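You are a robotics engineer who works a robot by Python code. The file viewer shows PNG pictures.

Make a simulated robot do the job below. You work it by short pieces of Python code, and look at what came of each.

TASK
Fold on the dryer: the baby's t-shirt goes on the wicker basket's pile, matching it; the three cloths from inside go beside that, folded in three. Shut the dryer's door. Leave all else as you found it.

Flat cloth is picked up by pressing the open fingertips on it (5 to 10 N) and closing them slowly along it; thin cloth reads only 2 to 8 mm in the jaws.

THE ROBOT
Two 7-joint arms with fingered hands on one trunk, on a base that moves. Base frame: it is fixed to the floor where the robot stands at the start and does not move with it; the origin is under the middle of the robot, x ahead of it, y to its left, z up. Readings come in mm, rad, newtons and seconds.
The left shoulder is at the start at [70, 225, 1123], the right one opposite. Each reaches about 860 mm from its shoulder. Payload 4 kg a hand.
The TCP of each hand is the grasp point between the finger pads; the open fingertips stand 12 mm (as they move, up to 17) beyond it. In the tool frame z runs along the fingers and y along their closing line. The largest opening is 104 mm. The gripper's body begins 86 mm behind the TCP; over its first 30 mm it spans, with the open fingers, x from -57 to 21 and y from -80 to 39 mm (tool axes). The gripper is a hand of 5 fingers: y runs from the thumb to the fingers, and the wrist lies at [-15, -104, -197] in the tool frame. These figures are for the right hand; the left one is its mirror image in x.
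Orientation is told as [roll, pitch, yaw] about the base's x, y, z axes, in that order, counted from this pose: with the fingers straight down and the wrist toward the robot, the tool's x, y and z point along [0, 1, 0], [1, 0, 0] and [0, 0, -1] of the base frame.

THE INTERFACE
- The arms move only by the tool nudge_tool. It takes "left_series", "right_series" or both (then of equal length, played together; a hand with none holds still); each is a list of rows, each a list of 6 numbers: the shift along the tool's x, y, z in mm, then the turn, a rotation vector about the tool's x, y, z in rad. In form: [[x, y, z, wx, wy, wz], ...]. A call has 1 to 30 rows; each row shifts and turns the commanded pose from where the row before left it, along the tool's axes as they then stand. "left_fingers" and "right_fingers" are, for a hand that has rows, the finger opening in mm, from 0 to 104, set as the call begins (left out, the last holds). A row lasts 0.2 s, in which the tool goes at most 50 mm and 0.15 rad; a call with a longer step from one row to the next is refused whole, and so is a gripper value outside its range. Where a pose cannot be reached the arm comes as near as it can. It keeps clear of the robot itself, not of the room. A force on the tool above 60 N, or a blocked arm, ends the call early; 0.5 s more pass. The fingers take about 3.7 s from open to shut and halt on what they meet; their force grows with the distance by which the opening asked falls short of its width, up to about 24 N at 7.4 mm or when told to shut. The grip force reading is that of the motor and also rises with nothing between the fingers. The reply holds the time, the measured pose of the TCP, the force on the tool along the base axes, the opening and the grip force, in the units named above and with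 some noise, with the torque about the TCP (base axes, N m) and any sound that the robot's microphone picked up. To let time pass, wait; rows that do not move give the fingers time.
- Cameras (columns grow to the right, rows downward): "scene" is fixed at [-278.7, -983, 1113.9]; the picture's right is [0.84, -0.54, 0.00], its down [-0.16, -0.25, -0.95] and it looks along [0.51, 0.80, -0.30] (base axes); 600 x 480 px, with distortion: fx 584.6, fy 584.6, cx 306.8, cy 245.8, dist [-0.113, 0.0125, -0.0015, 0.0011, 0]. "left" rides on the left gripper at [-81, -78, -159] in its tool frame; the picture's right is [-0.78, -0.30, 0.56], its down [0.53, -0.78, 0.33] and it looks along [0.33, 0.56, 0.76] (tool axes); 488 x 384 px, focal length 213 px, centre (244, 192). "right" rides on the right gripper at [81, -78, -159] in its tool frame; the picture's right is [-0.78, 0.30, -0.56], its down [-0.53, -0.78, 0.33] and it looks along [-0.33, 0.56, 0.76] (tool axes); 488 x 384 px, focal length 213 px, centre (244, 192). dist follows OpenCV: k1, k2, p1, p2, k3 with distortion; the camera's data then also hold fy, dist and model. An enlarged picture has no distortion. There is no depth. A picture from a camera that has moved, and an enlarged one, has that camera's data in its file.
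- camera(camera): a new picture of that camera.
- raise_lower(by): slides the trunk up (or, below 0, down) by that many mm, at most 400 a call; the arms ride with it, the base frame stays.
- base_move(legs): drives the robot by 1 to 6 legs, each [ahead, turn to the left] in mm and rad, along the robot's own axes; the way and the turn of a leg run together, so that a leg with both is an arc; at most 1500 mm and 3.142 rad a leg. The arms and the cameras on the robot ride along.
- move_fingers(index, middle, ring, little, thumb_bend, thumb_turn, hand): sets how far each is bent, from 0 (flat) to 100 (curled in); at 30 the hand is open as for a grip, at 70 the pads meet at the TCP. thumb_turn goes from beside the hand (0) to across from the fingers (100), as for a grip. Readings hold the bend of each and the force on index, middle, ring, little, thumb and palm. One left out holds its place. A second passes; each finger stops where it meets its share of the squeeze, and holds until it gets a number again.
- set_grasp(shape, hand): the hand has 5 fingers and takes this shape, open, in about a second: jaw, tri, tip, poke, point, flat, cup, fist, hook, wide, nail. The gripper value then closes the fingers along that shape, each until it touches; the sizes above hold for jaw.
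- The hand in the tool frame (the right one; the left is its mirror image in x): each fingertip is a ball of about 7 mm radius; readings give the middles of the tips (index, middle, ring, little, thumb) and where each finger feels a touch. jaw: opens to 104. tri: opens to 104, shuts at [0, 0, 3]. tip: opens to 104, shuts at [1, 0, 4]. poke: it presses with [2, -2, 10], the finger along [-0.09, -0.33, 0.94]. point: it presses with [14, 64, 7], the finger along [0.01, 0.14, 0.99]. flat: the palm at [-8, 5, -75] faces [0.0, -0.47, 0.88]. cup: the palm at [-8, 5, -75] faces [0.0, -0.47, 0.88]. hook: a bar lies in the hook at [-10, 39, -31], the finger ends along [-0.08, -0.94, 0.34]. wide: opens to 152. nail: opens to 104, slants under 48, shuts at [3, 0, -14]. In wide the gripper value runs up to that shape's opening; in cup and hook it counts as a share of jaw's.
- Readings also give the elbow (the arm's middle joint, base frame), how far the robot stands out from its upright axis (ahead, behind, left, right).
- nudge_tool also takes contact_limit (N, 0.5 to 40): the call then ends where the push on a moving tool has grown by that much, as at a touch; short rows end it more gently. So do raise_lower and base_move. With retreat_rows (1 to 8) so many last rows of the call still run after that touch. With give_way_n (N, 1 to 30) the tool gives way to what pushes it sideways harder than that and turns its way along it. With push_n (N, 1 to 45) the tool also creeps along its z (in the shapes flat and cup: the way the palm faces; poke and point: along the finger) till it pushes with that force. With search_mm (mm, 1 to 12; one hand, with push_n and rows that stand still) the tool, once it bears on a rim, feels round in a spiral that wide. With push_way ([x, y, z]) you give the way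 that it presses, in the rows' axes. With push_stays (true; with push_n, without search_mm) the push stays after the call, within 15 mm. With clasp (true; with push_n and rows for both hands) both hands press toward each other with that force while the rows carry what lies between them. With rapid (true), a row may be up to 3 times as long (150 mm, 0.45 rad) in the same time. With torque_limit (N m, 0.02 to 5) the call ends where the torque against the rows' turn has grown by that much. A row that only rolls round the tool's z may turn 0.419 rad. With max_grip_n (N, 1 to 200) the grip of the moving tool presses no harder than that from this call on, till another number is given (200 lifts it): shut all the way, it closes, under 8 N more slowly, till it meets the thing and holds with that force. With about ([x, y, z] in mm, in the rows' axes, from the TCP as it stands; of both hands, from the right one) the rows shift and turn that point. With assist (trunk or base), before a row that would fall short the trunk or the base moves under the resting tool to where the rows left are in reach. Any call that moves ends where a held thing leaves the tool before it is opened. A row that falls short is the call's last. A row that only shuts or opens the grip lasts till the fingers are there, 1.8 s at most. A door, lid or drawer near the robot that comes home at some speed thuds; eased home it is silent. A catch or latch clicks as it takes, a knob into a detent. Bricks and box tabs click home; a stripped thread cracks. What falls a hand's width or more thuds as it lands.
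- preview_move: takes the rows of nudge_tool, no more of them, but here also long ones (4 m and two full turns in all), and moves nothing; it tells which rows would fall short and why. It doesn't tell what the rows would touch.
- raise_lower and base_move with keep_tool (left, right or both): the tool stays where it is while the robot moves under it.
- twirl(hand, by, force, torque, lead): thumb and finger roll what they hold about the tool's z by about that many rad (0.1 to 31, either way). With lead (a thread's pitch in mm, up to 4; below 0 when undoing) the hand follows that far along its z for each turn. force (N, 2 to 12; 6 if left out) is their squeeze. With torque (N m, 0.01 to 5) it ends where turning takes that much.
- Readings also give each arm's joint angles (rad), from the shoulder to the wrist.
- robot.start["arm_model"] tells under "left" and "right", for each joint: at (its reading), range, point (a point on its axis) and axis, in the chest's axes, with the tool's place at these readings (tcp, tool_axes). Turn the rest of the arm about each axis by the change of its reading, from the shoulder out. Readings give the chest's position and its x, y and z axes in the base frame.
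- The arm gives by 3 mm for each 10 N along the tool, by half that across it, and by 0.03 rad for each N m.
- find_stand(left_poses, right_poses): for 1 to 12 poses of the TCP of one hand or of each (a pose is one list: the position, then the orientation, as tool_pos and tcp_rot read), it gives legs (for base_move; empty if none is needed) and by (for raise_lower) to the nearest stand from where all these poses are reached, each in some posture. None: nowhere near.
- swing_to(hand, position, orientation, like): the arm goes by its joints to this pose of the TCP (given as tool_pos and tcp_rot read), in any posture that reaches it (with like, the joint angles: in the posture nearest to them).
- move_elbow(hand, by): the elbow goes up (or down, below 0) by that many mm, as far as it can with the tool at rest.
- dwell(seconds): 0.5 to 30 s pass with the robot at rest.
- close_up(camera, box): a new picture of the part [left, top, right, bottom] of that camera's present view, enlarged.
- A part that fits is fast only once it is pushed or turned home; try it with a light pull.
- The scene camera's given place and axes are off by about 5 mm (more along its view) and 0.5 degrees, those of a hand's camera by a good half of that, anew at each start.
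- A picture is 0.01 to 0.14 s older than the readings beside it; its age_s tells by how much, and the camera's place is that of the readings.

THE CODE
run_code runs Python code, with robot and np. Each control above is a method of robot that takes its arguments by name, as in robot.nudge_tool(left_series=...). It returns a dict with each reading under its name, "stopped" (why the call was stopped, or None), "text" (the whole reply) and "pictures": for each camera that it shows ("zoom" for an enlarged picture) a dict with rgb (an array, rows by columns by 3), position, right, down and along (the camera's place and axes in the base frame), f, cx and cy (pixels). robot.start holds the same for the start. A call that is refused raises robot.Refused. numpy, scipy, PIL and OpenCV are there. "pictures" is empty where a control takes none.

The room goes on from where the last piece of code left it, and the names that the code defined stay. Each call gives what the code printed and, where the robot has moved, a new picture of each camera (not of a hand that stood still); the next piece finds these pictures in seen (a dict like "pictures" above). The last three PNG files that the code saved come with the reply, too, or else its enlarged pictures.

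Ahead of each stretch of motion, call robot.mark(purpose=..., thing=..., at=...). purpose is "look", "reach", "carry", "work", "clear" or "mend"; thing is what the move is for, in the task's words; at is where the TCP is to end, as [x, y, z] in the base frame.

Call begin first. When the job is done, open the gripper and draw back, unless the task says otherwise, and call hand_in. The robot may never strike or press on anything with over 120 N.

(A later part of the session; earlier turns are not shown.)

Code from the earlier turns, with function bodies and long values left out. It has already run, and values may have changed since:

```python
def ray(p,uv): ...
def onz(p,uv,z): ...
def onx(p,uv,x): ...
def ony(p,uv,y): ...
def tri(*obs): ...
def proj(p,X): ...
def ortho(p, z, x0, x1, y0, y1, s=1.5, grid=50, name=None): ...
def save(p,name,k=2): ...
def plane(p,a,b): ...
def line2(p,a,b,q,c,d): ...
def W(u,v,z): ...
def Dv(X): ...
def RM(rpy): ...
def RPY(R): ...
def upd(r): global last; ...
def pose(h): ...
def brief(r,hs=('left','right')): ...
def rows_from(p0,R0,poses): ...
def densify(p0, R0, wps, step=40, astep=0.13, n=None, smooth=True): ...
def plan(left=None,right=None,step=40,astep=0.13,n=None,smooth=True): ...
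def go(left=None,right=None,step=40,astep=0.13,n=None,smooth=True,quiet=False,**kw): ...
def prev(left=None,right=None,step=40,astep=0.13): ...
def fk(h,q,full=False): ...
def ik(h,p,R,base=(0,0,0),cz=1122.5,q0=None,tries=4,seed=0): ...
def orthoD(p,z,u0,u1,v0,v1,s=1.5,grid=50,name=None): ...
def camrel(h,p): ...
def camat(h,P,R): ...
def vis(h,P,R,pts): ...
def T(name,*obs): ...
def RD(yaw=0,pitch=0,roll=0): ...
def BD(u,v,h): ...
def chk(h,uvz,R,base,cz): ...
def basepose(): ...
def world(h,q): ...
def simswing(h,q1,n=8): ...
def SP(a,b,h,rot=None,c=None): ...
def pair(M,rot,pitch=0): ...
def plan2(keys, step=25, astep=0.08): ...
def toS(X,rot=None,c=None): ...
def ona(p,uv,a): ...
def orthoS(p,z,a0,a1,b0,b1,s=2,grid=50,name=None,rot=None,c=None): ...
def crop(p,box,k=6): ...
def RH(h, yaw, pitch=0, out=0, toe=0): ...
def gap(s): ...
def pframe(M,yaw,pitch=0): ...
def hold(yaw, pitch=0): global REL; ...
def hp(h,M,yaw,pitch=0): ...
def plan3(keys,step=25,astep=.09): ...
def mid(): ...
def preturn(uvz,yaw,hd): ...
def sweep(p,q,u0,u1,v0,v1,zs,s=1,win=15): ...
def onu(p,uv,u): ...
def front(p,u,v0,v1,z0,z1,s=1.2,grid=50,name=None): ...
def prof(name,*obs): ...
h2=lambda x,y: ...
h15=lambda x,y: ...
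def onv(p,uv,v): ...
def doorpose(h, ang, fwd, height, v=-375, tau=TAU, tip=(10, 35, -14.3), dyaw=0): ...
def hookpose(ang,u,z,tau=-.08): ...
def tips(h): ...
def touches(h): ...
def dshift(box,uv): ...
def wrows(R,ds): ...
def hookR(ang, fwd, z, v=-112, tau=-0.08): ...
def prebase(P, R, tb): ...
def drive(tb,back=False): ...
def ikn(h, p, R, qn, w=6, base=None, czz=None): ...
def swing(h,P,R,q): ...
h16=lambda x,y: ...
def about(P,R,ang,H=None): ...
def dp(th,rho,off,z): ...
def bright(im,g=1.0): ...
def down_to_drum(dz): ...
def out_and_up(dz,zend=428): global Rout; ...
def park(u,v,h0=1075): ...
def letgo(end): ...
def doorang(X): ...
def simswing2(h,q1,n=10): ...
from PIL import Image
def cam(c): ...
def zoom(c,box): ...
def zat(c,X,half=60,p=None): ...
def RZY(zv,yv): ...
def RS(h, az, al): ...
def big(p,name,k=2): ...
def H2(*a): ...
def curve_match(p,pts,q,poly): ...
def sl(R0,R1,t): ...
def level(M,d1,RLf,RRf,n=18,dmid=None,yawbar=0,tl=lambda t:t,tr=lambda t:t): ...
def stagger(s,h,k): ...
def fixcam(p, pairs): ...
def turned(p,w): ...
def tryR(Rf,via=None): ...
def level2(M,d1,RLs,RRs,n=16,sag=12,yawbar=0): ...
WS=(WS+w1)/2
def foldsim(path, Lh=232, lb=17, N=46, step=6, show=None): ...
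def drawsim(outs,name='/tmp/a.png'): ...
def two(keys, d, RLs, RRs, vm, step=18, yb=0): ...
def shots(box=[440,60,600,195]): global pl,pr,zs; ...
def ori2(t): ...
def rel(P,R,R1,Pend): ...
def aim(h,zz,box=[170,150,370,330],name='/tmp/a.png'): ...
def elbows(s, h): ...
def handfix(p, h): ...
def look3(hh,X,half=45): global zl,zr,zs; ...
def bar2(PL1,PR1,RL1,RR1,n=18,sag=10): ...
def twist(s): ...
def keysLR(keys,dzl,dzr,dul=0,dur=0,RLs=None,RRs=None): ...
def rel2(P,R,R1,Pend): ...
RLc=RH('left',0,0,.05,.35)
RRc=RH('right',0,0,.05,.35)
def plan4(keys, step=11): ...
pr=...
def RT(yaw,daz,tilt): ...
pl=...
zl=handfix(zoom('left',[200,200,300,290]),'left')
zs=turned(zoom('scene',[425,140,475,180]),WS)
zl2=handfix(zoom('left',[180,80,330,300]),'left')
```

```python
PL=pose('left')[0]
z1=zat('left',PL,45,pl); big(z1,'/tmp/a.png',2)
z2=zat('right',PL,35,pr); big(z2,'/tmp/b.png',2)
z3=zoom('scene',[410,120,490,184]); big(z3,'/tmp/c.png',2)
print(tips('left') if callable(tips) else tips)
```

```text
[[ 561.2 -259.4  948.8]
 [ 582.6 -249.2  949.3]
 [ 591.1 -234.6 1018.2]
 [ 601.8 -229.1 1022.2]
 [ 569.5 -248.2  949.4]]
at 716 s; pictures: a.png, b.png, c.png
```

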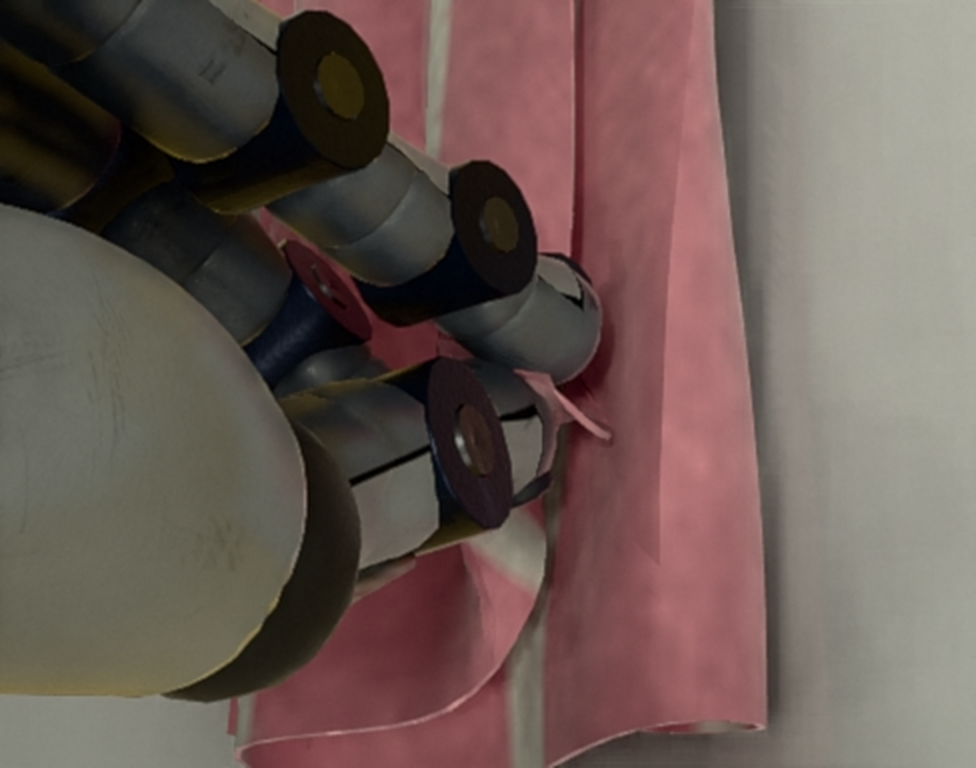

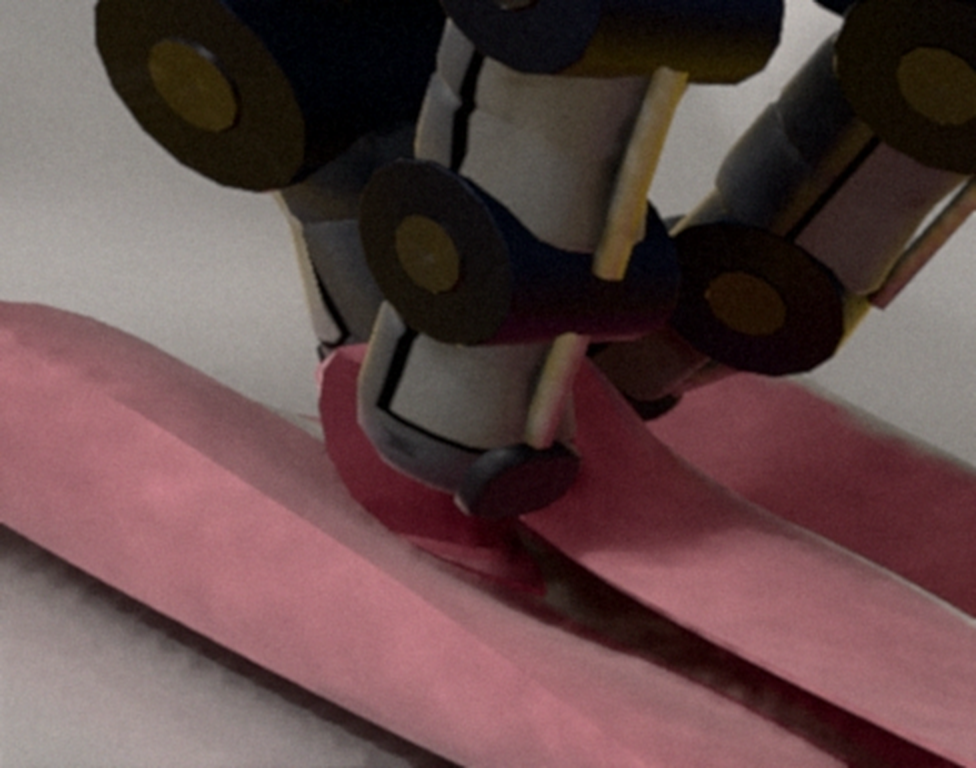

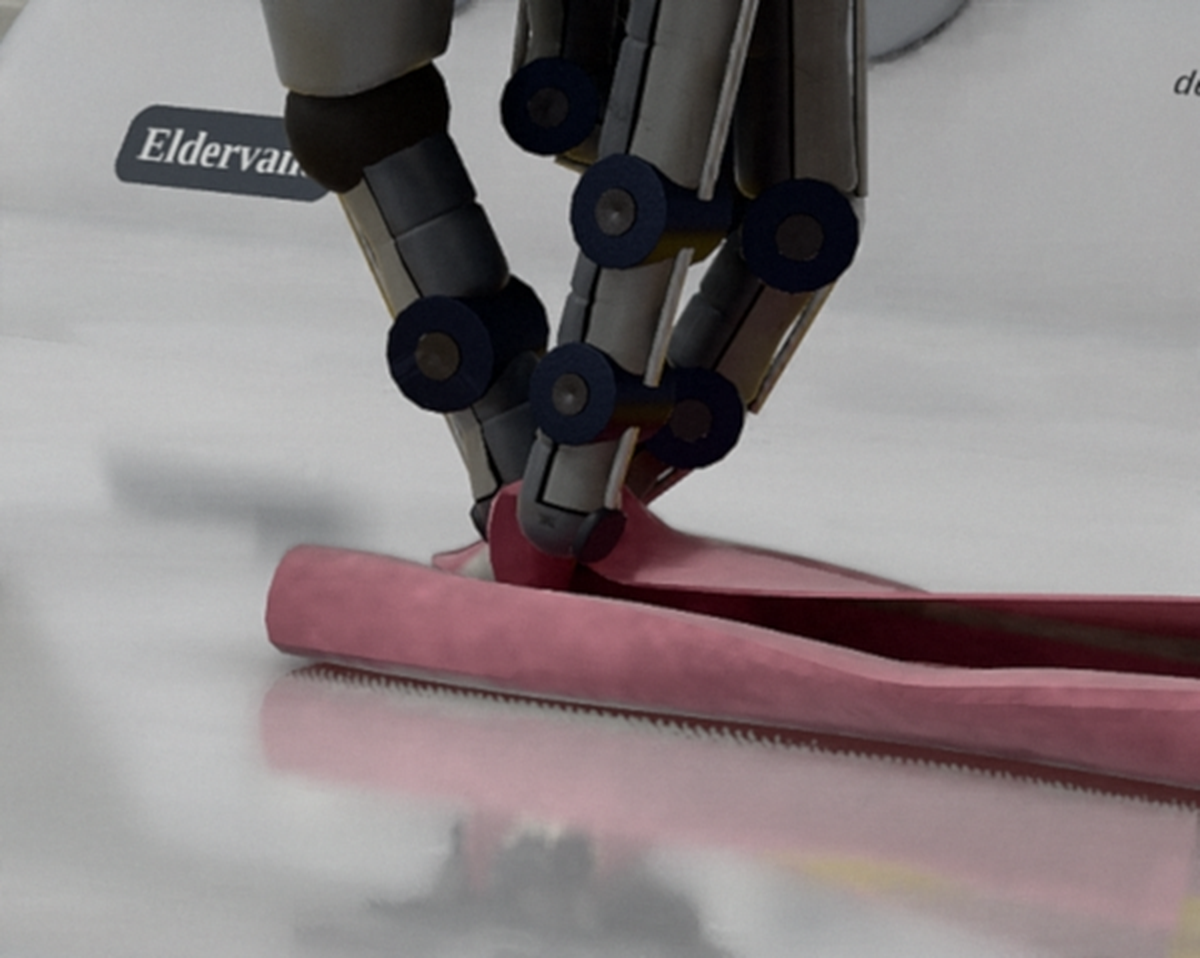

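```python
(PL,RL),(PR,RR)=pose('left'),pose('right')
for pt in(.3,.45,.6):
    L=[(W(569,-250,962),RH('left',-1.25,pt*.4,0)),(W(567,-249,963),RH('left',-1.2,pt,0)),(W(565,-252,954),RH('left',-1.2,pt,0)),(W(563,-255,948),RH('left',-1.2,pt,0))]
    Rr=[(W(556,-447.5,956),RR),(W(555,-447.5,955),RR),(W(554,-447.5,953),RR),(W(553,-447.5,951),RR)]
    s=plan(L,Rr,step=5,astep=.1)
    print(pt,len(s['left_series']),gap(s),robot.preview_move(**s)['text'][:300])
```

```text
0.3 8 [122. 121. 121. 122. 121. 121. 120. 119.] every row is in reach
left fingertips at the last pose, as now bent (base frame): [[594.0, -152.0, 942.0], [612.0, -136.0, 944.0], [630.0, -143.0, 1011.0], [641.0, -138.0, 1017.0], [599.0, -140.0, 946.0]]
right fingertips at the last pose, as now bent (base frame): [[625.0, -325.0, 952.0], [631.0, -
0.45 9 [121. 121. 121. 121. 120. 116. 114. 111. 108.] every row is in reach
left fingertips at the last pose, as now bent (base frame): [[594.0, -151.0, 941.0], [611.0, -136.0, 944.0], [635.0, -151.0, 1008.0], [646.0, -147.0, 1014.0], [599.0, -140.0, 947.0]]
right fingertips at the last pose, as now bent (base frame): [[626.0, -325.0, 952.0], [631.0, -
0.6 11 [121. 121. 120. 121. 121. 115. 109. 105. 103. 101.  98.] every row is in reach
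left fingertips at the last pose, as now bent (base frame): [[593.0, -150.0, 941.0], [611.0, -135.0, 945.0], [640.0, -159.0, 1004.0], [652.0, -155.0, 1010.0], [599.0, -140.0, 948.0]]
right fingertips at the last pose, as now bent (base frame): [[625.0, -325.0, 952.0], [631.0, -
at 716 s; pictures: scene
```

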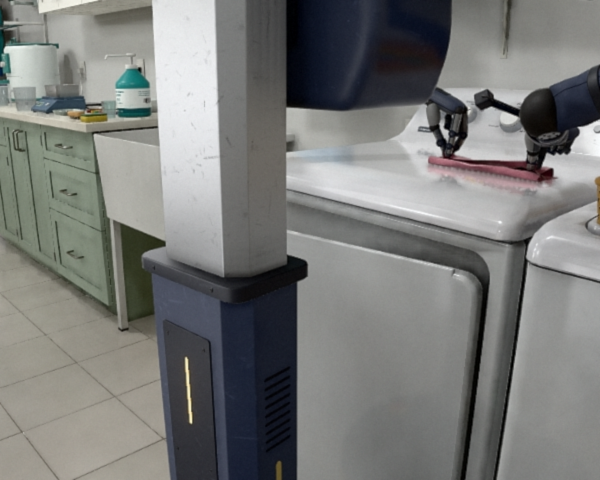

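```python
pt=.4
L=[(W(569,-250,962),RH('left',-1.25,pt*.4,0)),(W(567,-248,965),RH('left',-1.2,pt,0)),(W(565,-251,956),RH('left',-1.2,pt,0)),(W(563,-255,950),RH('left',-1.2,pt,0))]
Rr=[(W(556,-447.5,956),RR),(W(555,-447.5,955),RR),(W(554,-447.5,953),RR),(W(553,-447.5,951),RR)]
s=plan(L,Rr,step=5,astep=.1)
robot.mark(purpose='work',thing='pink cloth (fold in three)',at=list(map(float,L[-1][0])))
r=upd(robot.nudge_tool(**s));brief(r)
shots()
PL=pose('left')[0]
z1=zat('left',PL,55,pl); big(z1,'/tmp/a.png',2)
z2=zat('right',PL,35,pr); big(z2,'/tmp/b.png',2)
```

```text
t 717.7 stopped None
left [ 601.9 -145.5  950.4] D [ 564.4 -254.9  950.4] [ 0.003  0.396 -1.01 ] F [1.5, -0.5, 2.4] open 0.0 grip 13.9 ff [0.0, 0.0, 0.1, 0.2, 0.1, 0.0] elb [334.0, 34.0, 1190.0]
right [ 626.6 -336.4  951. ] D [ 553.1 -447.   951. ] [ 0.302 -0.548  0.285] F [1.3, 1.1, 1.8] open 0.0 grip 14.5 ff [0.0, 0.1, 0.0, 0.1, 0.1, 0.1] elb [501.0, -737.0, 1187.0]
at 718 s; pictures: scene, right, left, c.png, a.png, b.png
```

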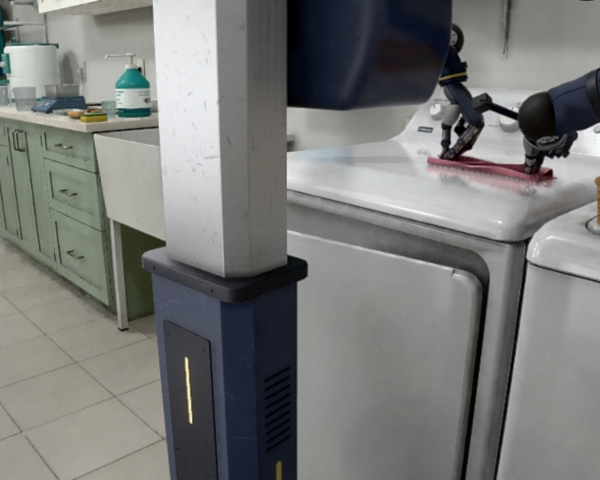

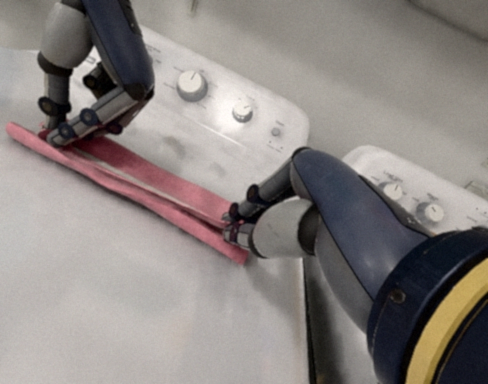

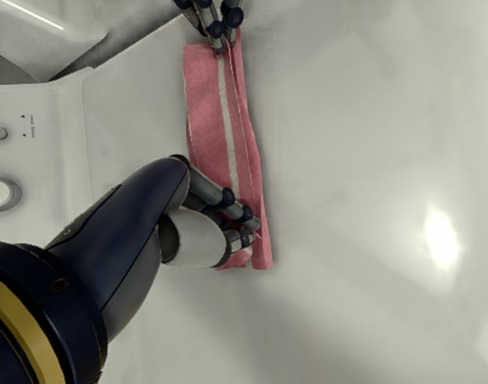

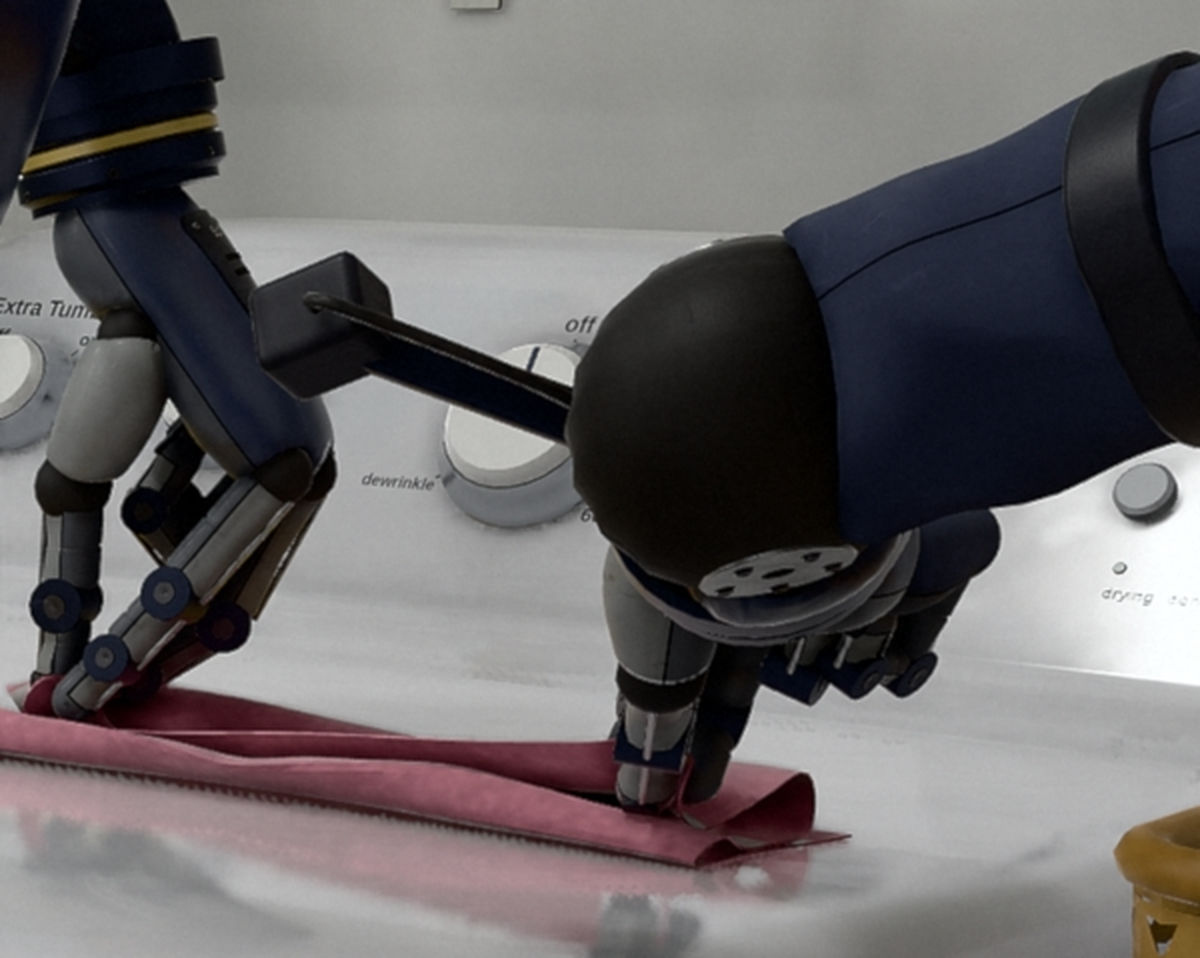

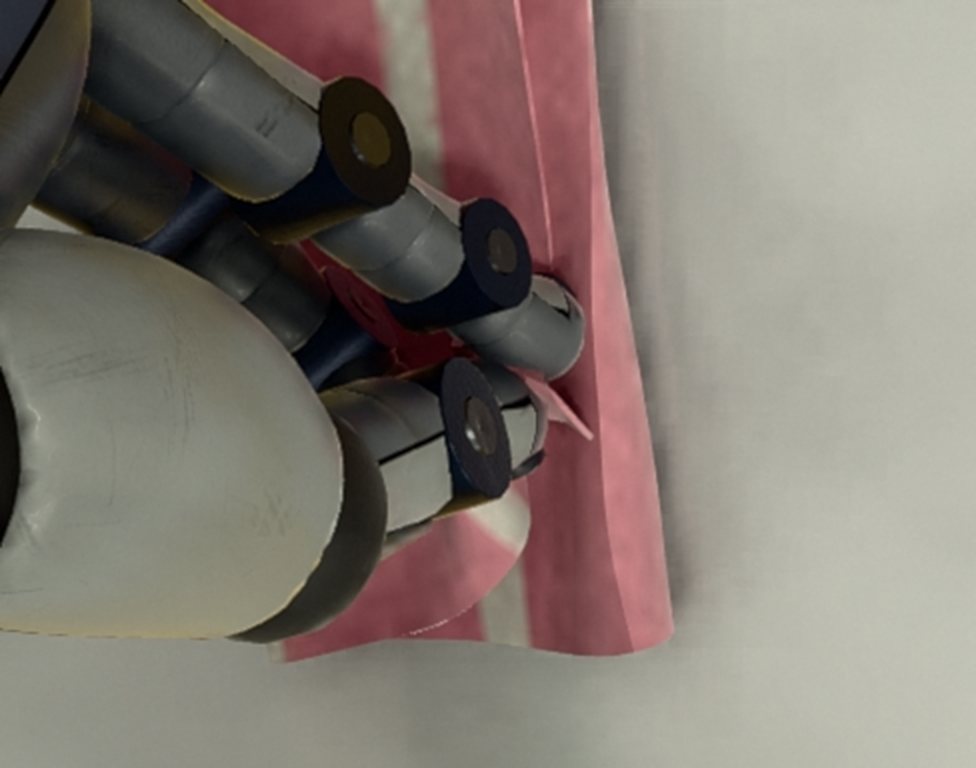

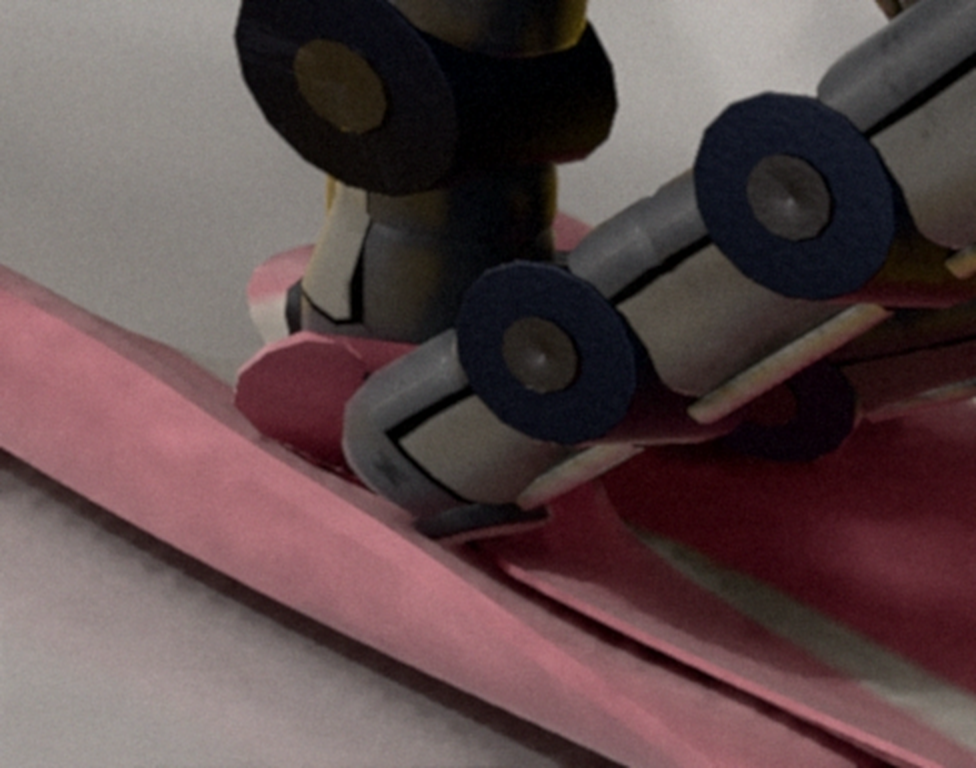

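```python
def rel3(P,R,R1,Pend,n=8):
    ps=[(P+W(0,0,1),R),(P+W(-1,0,3),R),(P+W(-2,0,6),R),(P+W(-4,0,11),R),(P+W(-8,0,19),R),(P+W(-12,0,29),sl(R,R1,.07))]
    Q=ps[-1][0]
    for t in np.arange(1,n+1)/n: ps.append((Q+(Pend-Q)*t+W(0,0,6*np.sin(np.pi*t)),sl(R,R1,.07+.93*t)))
    return rows_from(P,R,ps)
(PL,RL),(PR,RR)=pose('left'),pose('right')
s=dict(left_series=rel3(PL,RL,RLc,W(553,-256,1000),7),right_series=rel3(PR,RR,RRc,W(547,-428,1000),7))
print(max(np.linalg.norm(x[3:]) for x in s['left_series']),gap(s))
pv=robot.preview_move(**s)['text'];print(pv[:200])
if pv.startswith('every') and gap(s).min()>10 and max(np.linalg.norm(x[3:]) for x in s['left_series'])<.15:
    robot.mark(purpose='clear',thing='pink cloth',at=list(map(float,W(553,-256,1000))))
    r=upd(robot.nudge_tool(**s,left_fingers=42,right_fingers=42));brief(r)
    shots()
```

```text
0.12499120671678132 [112. 112. 112. 112. 112. 114. 114.  99.  84.  68.  52.  37.  23.]
every row is in reach
left fingertips at the last pose, as now bent (base frame): [[594.0, -159.0, 994.0], [593.0, -135.0, 994.0], [590.0, -120.0, 1063.0], [591.0, -107.0, 1068.0], [587.0, -147.0, 996
t 722.2 stopped None
left [ 590.8 -147.5  999.4] D [ 553.1 -254.8  999.4] [-0.045  0.004 -0.157] F [1.3, 3.9, 0.8] open 42.6 grip 0.0 ff [0.1, 0.0, 0.0, 0.1, 0.0, 0.0] elb [261.0, 100.0, 1188.0]
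right [ 616.2 -319.3 1000.6] D [ 546.1 -428.3 1000.6] [ 0.052 -0.003  0.538] F [1.1, -2.5, 0.0] open 42.8 grip 0.0 ff [0.1, 0.0, 0.1, 0.1, 0.0, 0.0] elb [523.0, -681.0, 1317.0]
at 722 s; pictures: scene, right, left, c.png, a.png, b.png
```

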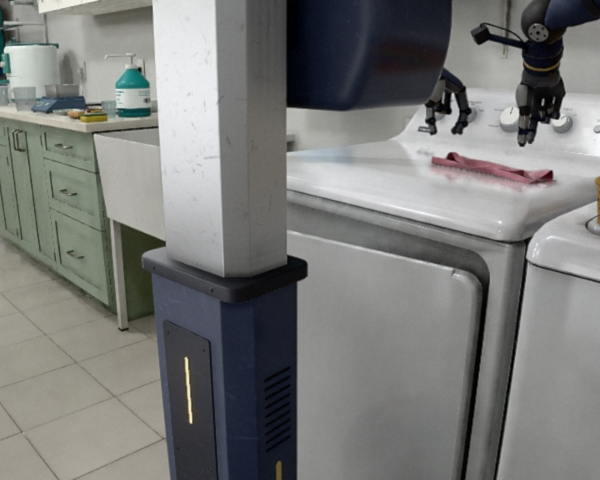

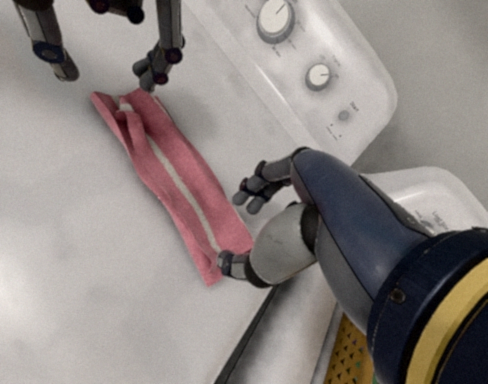

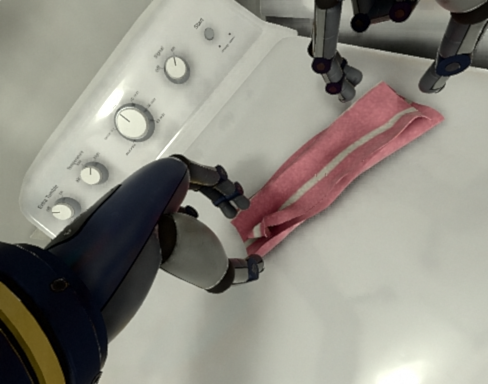

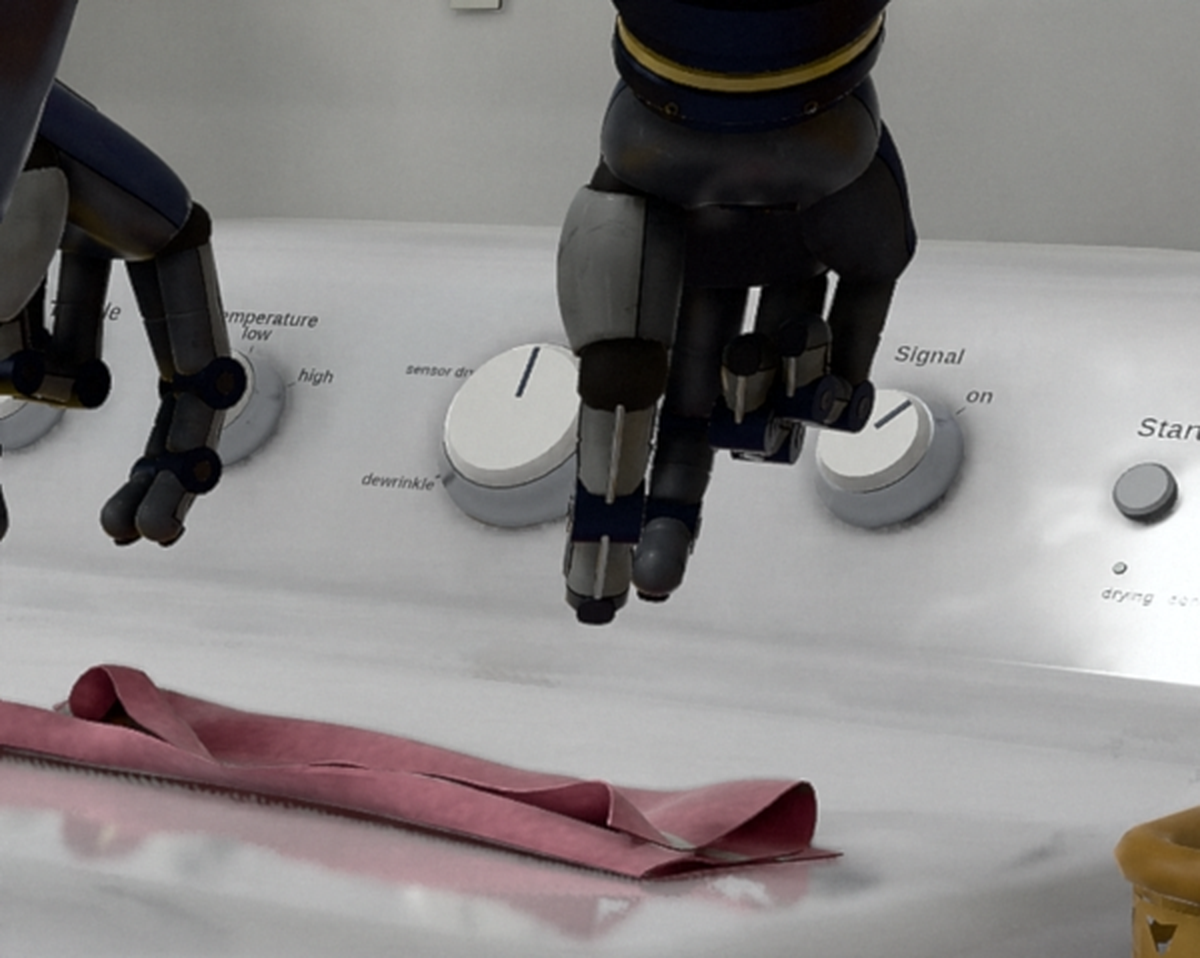

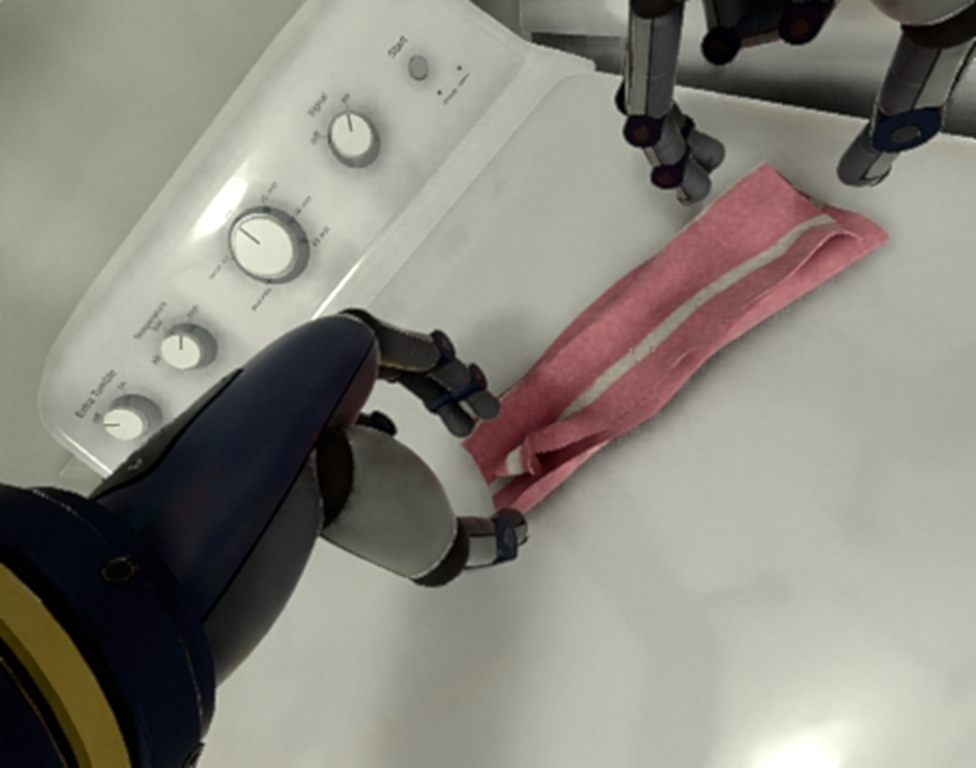

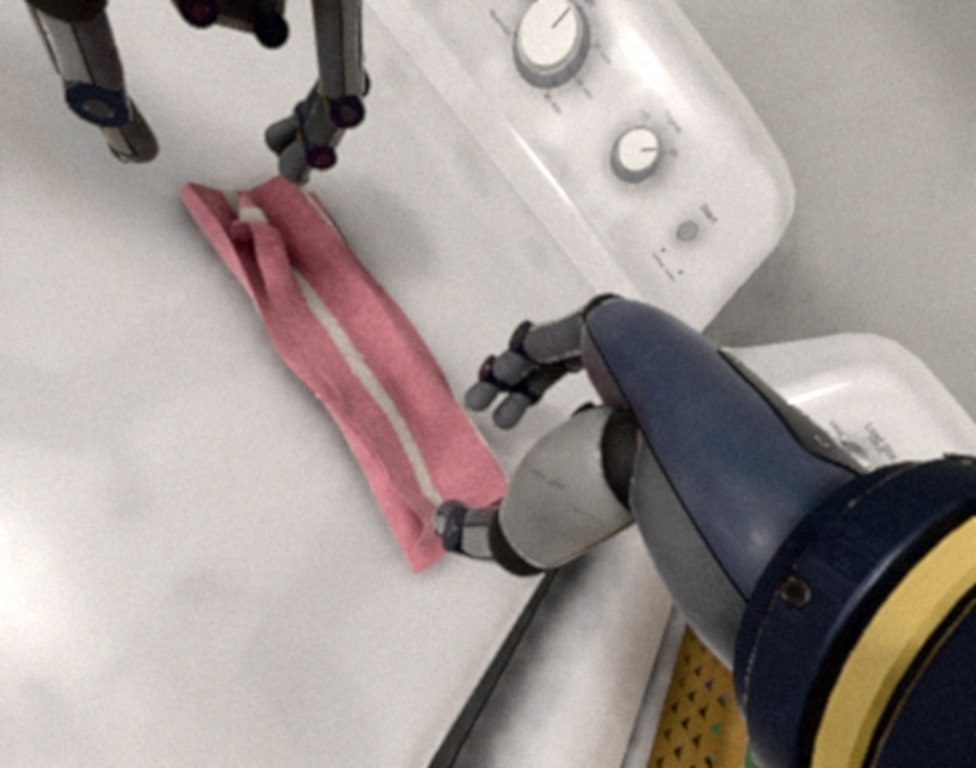

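```python
a=orthoD(pl,927,490,670,-500,-180,s=3,grid=20)
b=orthoD(pr,927,490,670,-500,-180,s=3,grid=20)
print(type(a))
def toimg(x): return x if isinstance(x,Image.Image) else Image.fromarray(np.asarray(x))
A,B=toimg(a),toimg(b)
im=Image.new('RGB',(A.width,A.height*2));im.paste(A,(0,0));im.paste(B,(0,A.height));im.save('/tmp/c.png')
z1=zat('right',W(570,-250,935),35,pr); big(z1,'/tmp/a.png',2)
z2=zat('left',W(565,-445,935),35,pl); big(z2,'/tmp/b.png',2)
```

```text
<class 'numpy.ndarray'>
at 722 s; pictures: c.png, a.png, b.png
```

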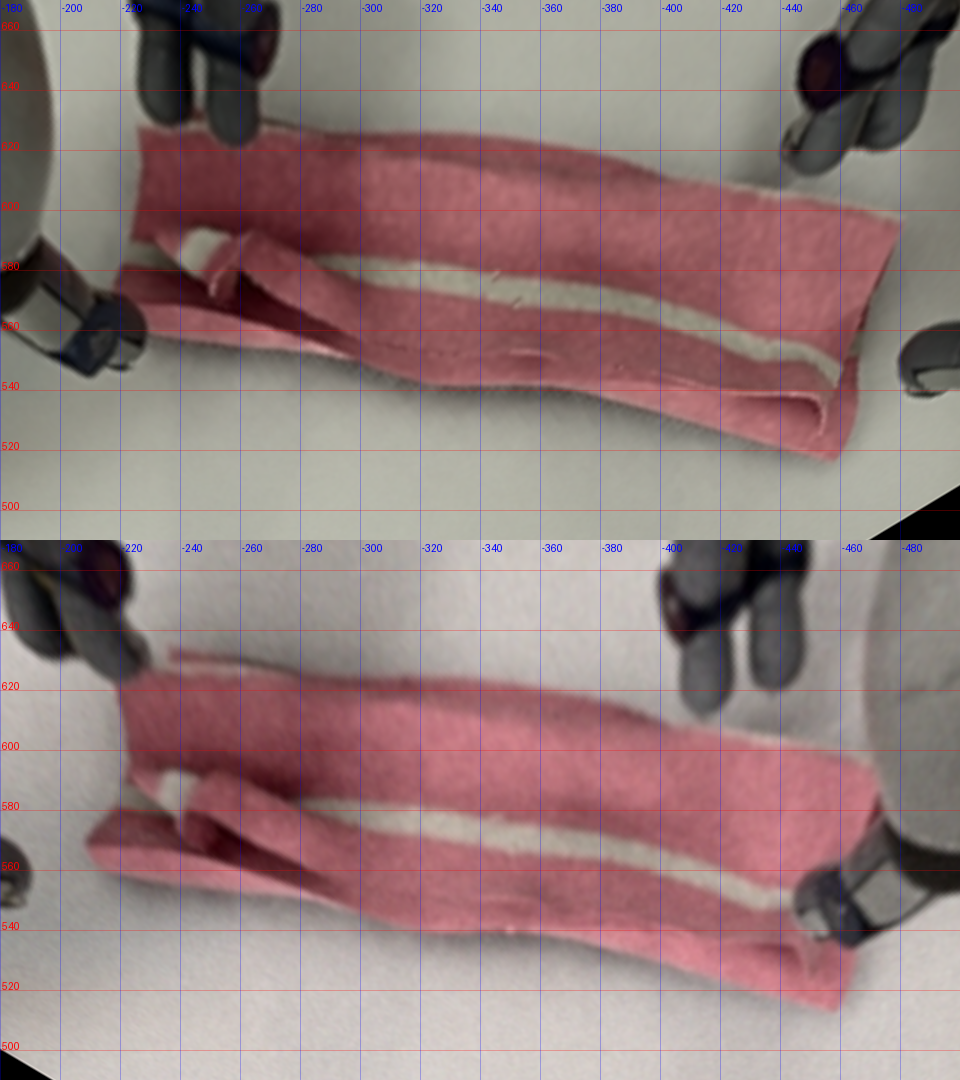

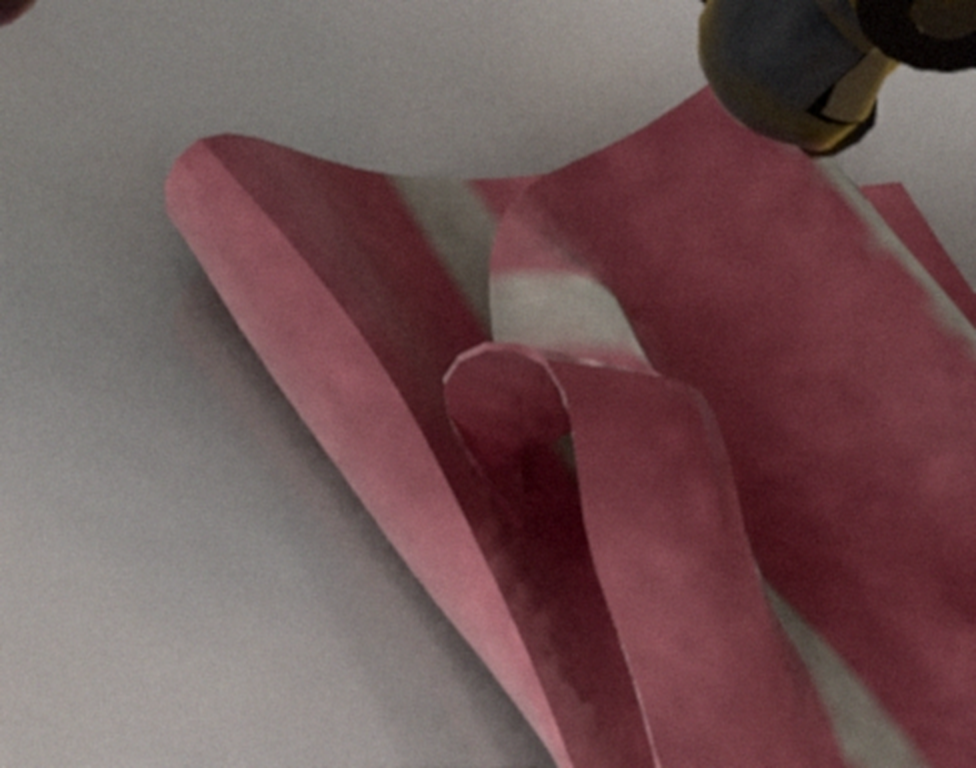

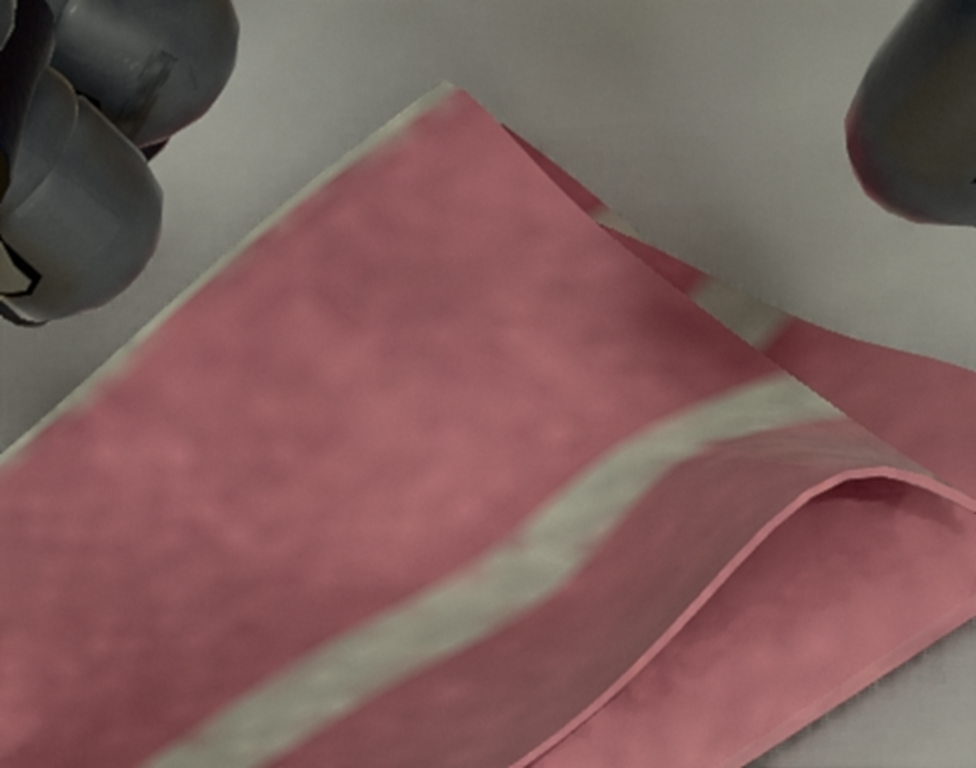

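```python
zl=zat('left',W(575,-255,935),32,pl); big(zl,'/tmp/a.png',2)
zr=z1
zs2=turned(zoom('scene',[425,135,485,183]),WS); big(zs2,'/tmp/c.png',2)
print(zl['rgb'].shape,zr['rgb'].shape,zs2['rgb'].shape)
```

```text
(384, 488, 3) (384, 488, 3) (479, 600, 3)
at 722 s; pictures: a.png, c.png
```

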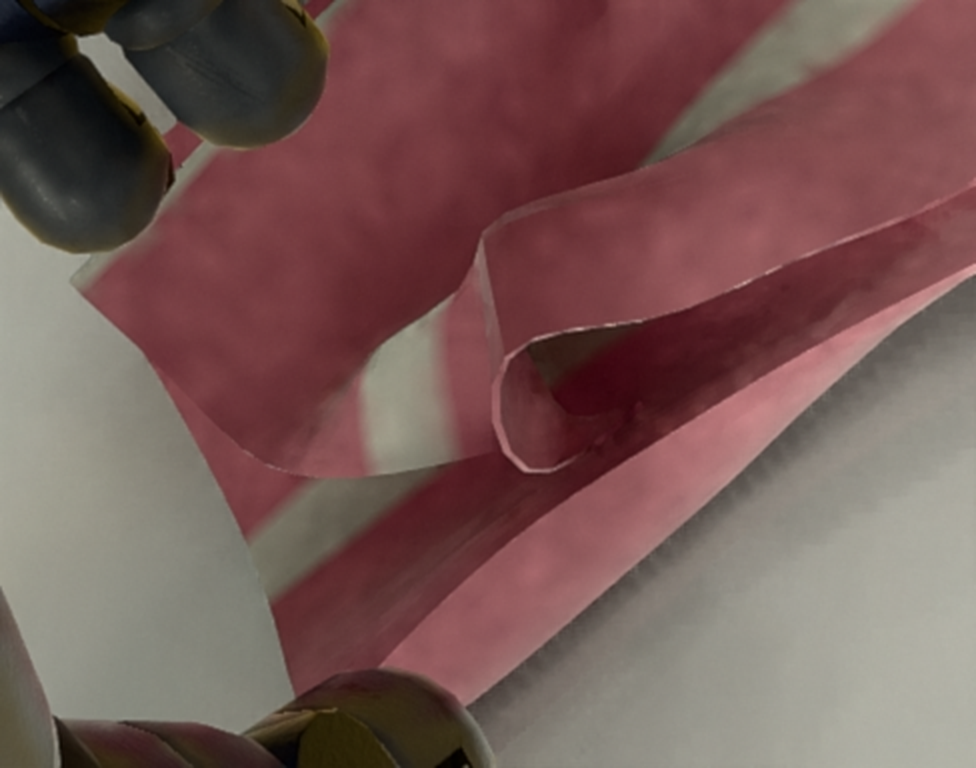

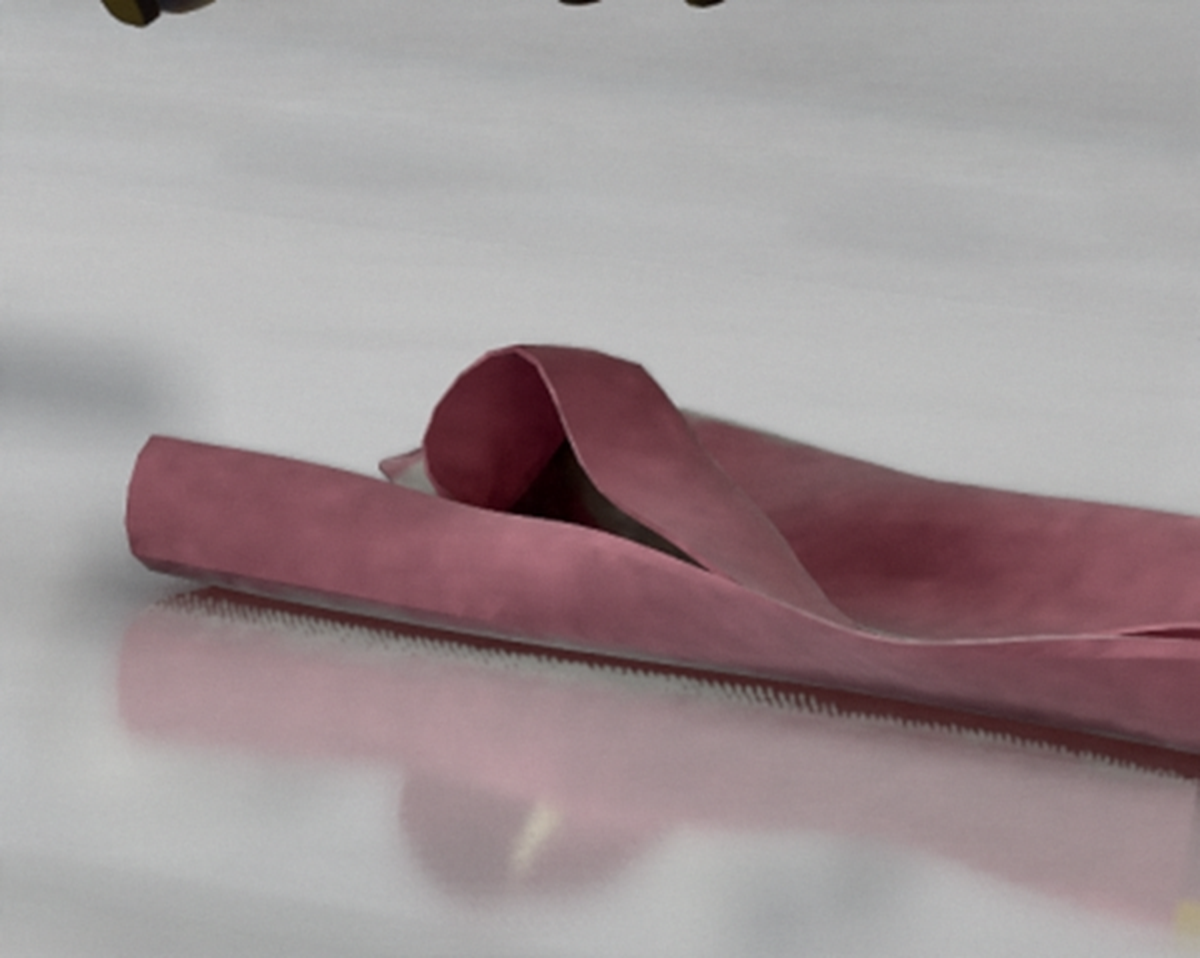

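```python
zlf=handfix(zl,'left');zrf=handfix(zr,'right')
edgeL=[(640,400),(605,440),(575,463),(548,471),(525,470),(503,450),(493,410),(497,378),(507,355),(530,342),(580,329),(640,321),(700,300),(770,272),(850,238),(975,190)]
edgeS=[(470,507),(445,497),(428,478),(423,440),(435,408),(458,374),(490,353),(518,347),(540,363),(556,397),(566,440),(585,470),(610,494),(660,530),(710,570),(780,600),(850,630),(920,642)]
edgeR=[(540,535),(505,500),(478,468),(452,420),(444,380),(458,355),(490,343),(525,347),(552,365),(567,400),(575,450),(585,530),(605,600),(630,680),(657,760)]
print('scene vs left');curve_match(zs2,edgeS[1:],zlf,edgeL)
print('right vs left');curve_match(zrf,edgeR,zlf,edgeL)
T('kink',(zlf,H2(484,236)),(zrf,H2(698,392)),(zs2,H2(640,365)))
T('hump top end',(zrf,H2(204,139)),(zs2,H2(152,436)))
print('hump');curve_match(zs2,[(300,460),(400,483),(500,513),(600,533),(700,568)],zlf,[(385,665),(460,595),(530,525),(600,480),(700,415),(800,362),(900,315),(975,268)])
```

```text
scene vs left
(445, 497) [ 556.7 -263.1  942.6] [0.0, 0.0]
(428, 478) [ 556.3 -261.   944.3] [0.0, 0.0]
(423, 440) [ 554.4 -261.5  948.5] [0.0, 0.0]
(435, 408) [ 552.3 -263.9  952.2] [0.0, 0.0]
(458, 374) [ 550.2 -267.7  956.3] [0.0, 0.0]
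(490, 353) [ 562.1 -263.7  956.9] [0.0, 0.0]
(518, 347) [ 560.2 -268.1  958.1] [0.0, 0.0]
(540, 363) [ 556.8 -273.   957.3] [0.0, 0.0]
(556, 397) [ 555.6 -276.   954.3] [0.0, 0.0]
(566, 440) [ 557.4 -276.3  949.7] [0.0, 0.0]
(585, 470) [ 556.9 -279.2  947. ] [0.0, 0.0]
(610, 494) [ 556.  -282.8  945.1] [0.1, 0.1]
(660, 530) [ 552.9 -290.9  942.6] [0.0, 0.0]
(710, 570) [ 550.5 -298.3  939.6] [0.1, 0.1]
(780, 600) [ 550.2 -304.6  937. ] [2.0, 2.0]
(850, 630) [ 553.7 -307.2  933.3] [5.0, 5.0]
(920, 642) [ 556.4 -309.9  931.5] [8.3, 8.3]
right vs left
(540, 535) [ 578.2 -250.8  900.2] [0.0, 0.0]
(505, 500) [ 557.8 -267.5  940.2] [0.0, 0.0]
(478, 468) [ 554.9 -266.9  946.2] [0.0, 0.0]
(452, 420) [ 559.4 -257.9  940.1] [0.0, 0.0]
(444, 380) [ 559.5 -256.4  944.3] [0.0, 0.0]
(458, 355) [ 560.7 -256.6  947.8] [0.0, 0.0]
(490, 343) [ 548.7 -273.9  975.7] [0.0, 0.0]
(525, 347) [ 563.2 -261.9  954. ] [0.0, 0.0]
(552, 365) [ 565.  -263.3  952.1] [0.1, 0.1]
(567, 400) [ 571.5 -259.   938.3] [0.0, 0.0]
(575, 450) [ 580.1 -252.1  916.9] [0.0, 0.0]
(585, 530) [ 591.4 -243.8  884.2] [0.0, 0.0]
(605, 600) [ 600.  -240.4  858.5] [0.0, 0.0]
(630, 680) [ 554.1 -289.8  941.4] [0.0, 0.0]
(657, 760) [ 553.3 -295.7  935.7] [0.1, 0.1]
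kink D [ 574.2 -271.9  954.9] [1.9, 0.6, 1.7]
hump top end D [ 557.4 -226.4  944.9] [0.1, 0.1]
hump
(300, 460) [ 555.9 -245.9  944.6] [0.0, 0.0]
(400, 483) [ 554.2 -259.2  943.8] [0.0, 0.0]
(500, 513) [ 550.6 -273.5  942.7] [0.1, 0.1]
(600, 533) [ 544.  -289.5  943.1] [0.0, 0.0]
(700, 568) [ 543.9 -299.1  940.3] [1.9, 1.9]
at 722 s; pictures: none, as the robot has not moved
```

```python
PL,RL=pose('left')
tt=RL.T@(W(*tips('left')[4])-PL);print('thumb in tool',tt, [RL.T@(W(*t)-PL) for t in tips('left')[:2]])
RRp=RH('right',-.137,0,.05,.4)
for yw,pt in((-.2,-.55),(-.3,-.55),(-.1,-.55),(0,-.55),(-.2,-.7)):
    Rt=RH('left',yw,pt,0)
    ax=Rt@np.array([0,.45,.89])
    tip=W(561,-269,950)-ax*16
    Pt=tip-Rt@tt
    s=plan([(Pt+W(-3,3,22),sl(RL,Rt,.75)),(Pt,Rt)],[(W(531,-428,975),sl(RRc,RRp,.8)),(W(527,-428,950),RRp)],step=14,astep=.1)
    print(yw,pt,Dv(Pt).round(),Dv(ax).round(2),gap(s),robot.preview_move(**s)['text'][:60].replace('\n',' '))
```

```text
thumb in tool [ -0.086 -28.672   3.022] [array([-8.687, 27.724,  2.783]), array([ 8.842, 28.389,  4.293])]
-0.2 -0.55 [ 570. -271.  976.] [ 0.83 -0.17 -0.52] [18. 12.  7.  5.  7. 13.] every row is in reach left fingertips at the last pose, as n
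-0.3 -0.55 [ 570. -272.  976.] [ 0.81 -0.25 -0.52] [20. 17. 15. 16. 20. 27.] every row is in reach left fingertips at the last pose, as n
-0.1 -0.55 [ 570. -270.  976.] [ 0.84 -0.08 -0.52] [17. 10.  3. -3. -7. -6.  1.] every row is in reach left fingertips at the last pose, as n
0 -0.55 [ 570. -269.  976.] [ 0.85 -0.   -0.52] [ 15.   6.  -3. -12. -17. -17. -10.] every row is in reach left fingertips at the last pose, as n
-0.2 -0.7 [ 566. -270.  977.] [ 0.9  -0.18 -0.39] [20. 18. 16. 15. 16. 19. 27. 38.] every row is in reach left fingertips at the last pose, as n
at 722 s; pictures: scene
```

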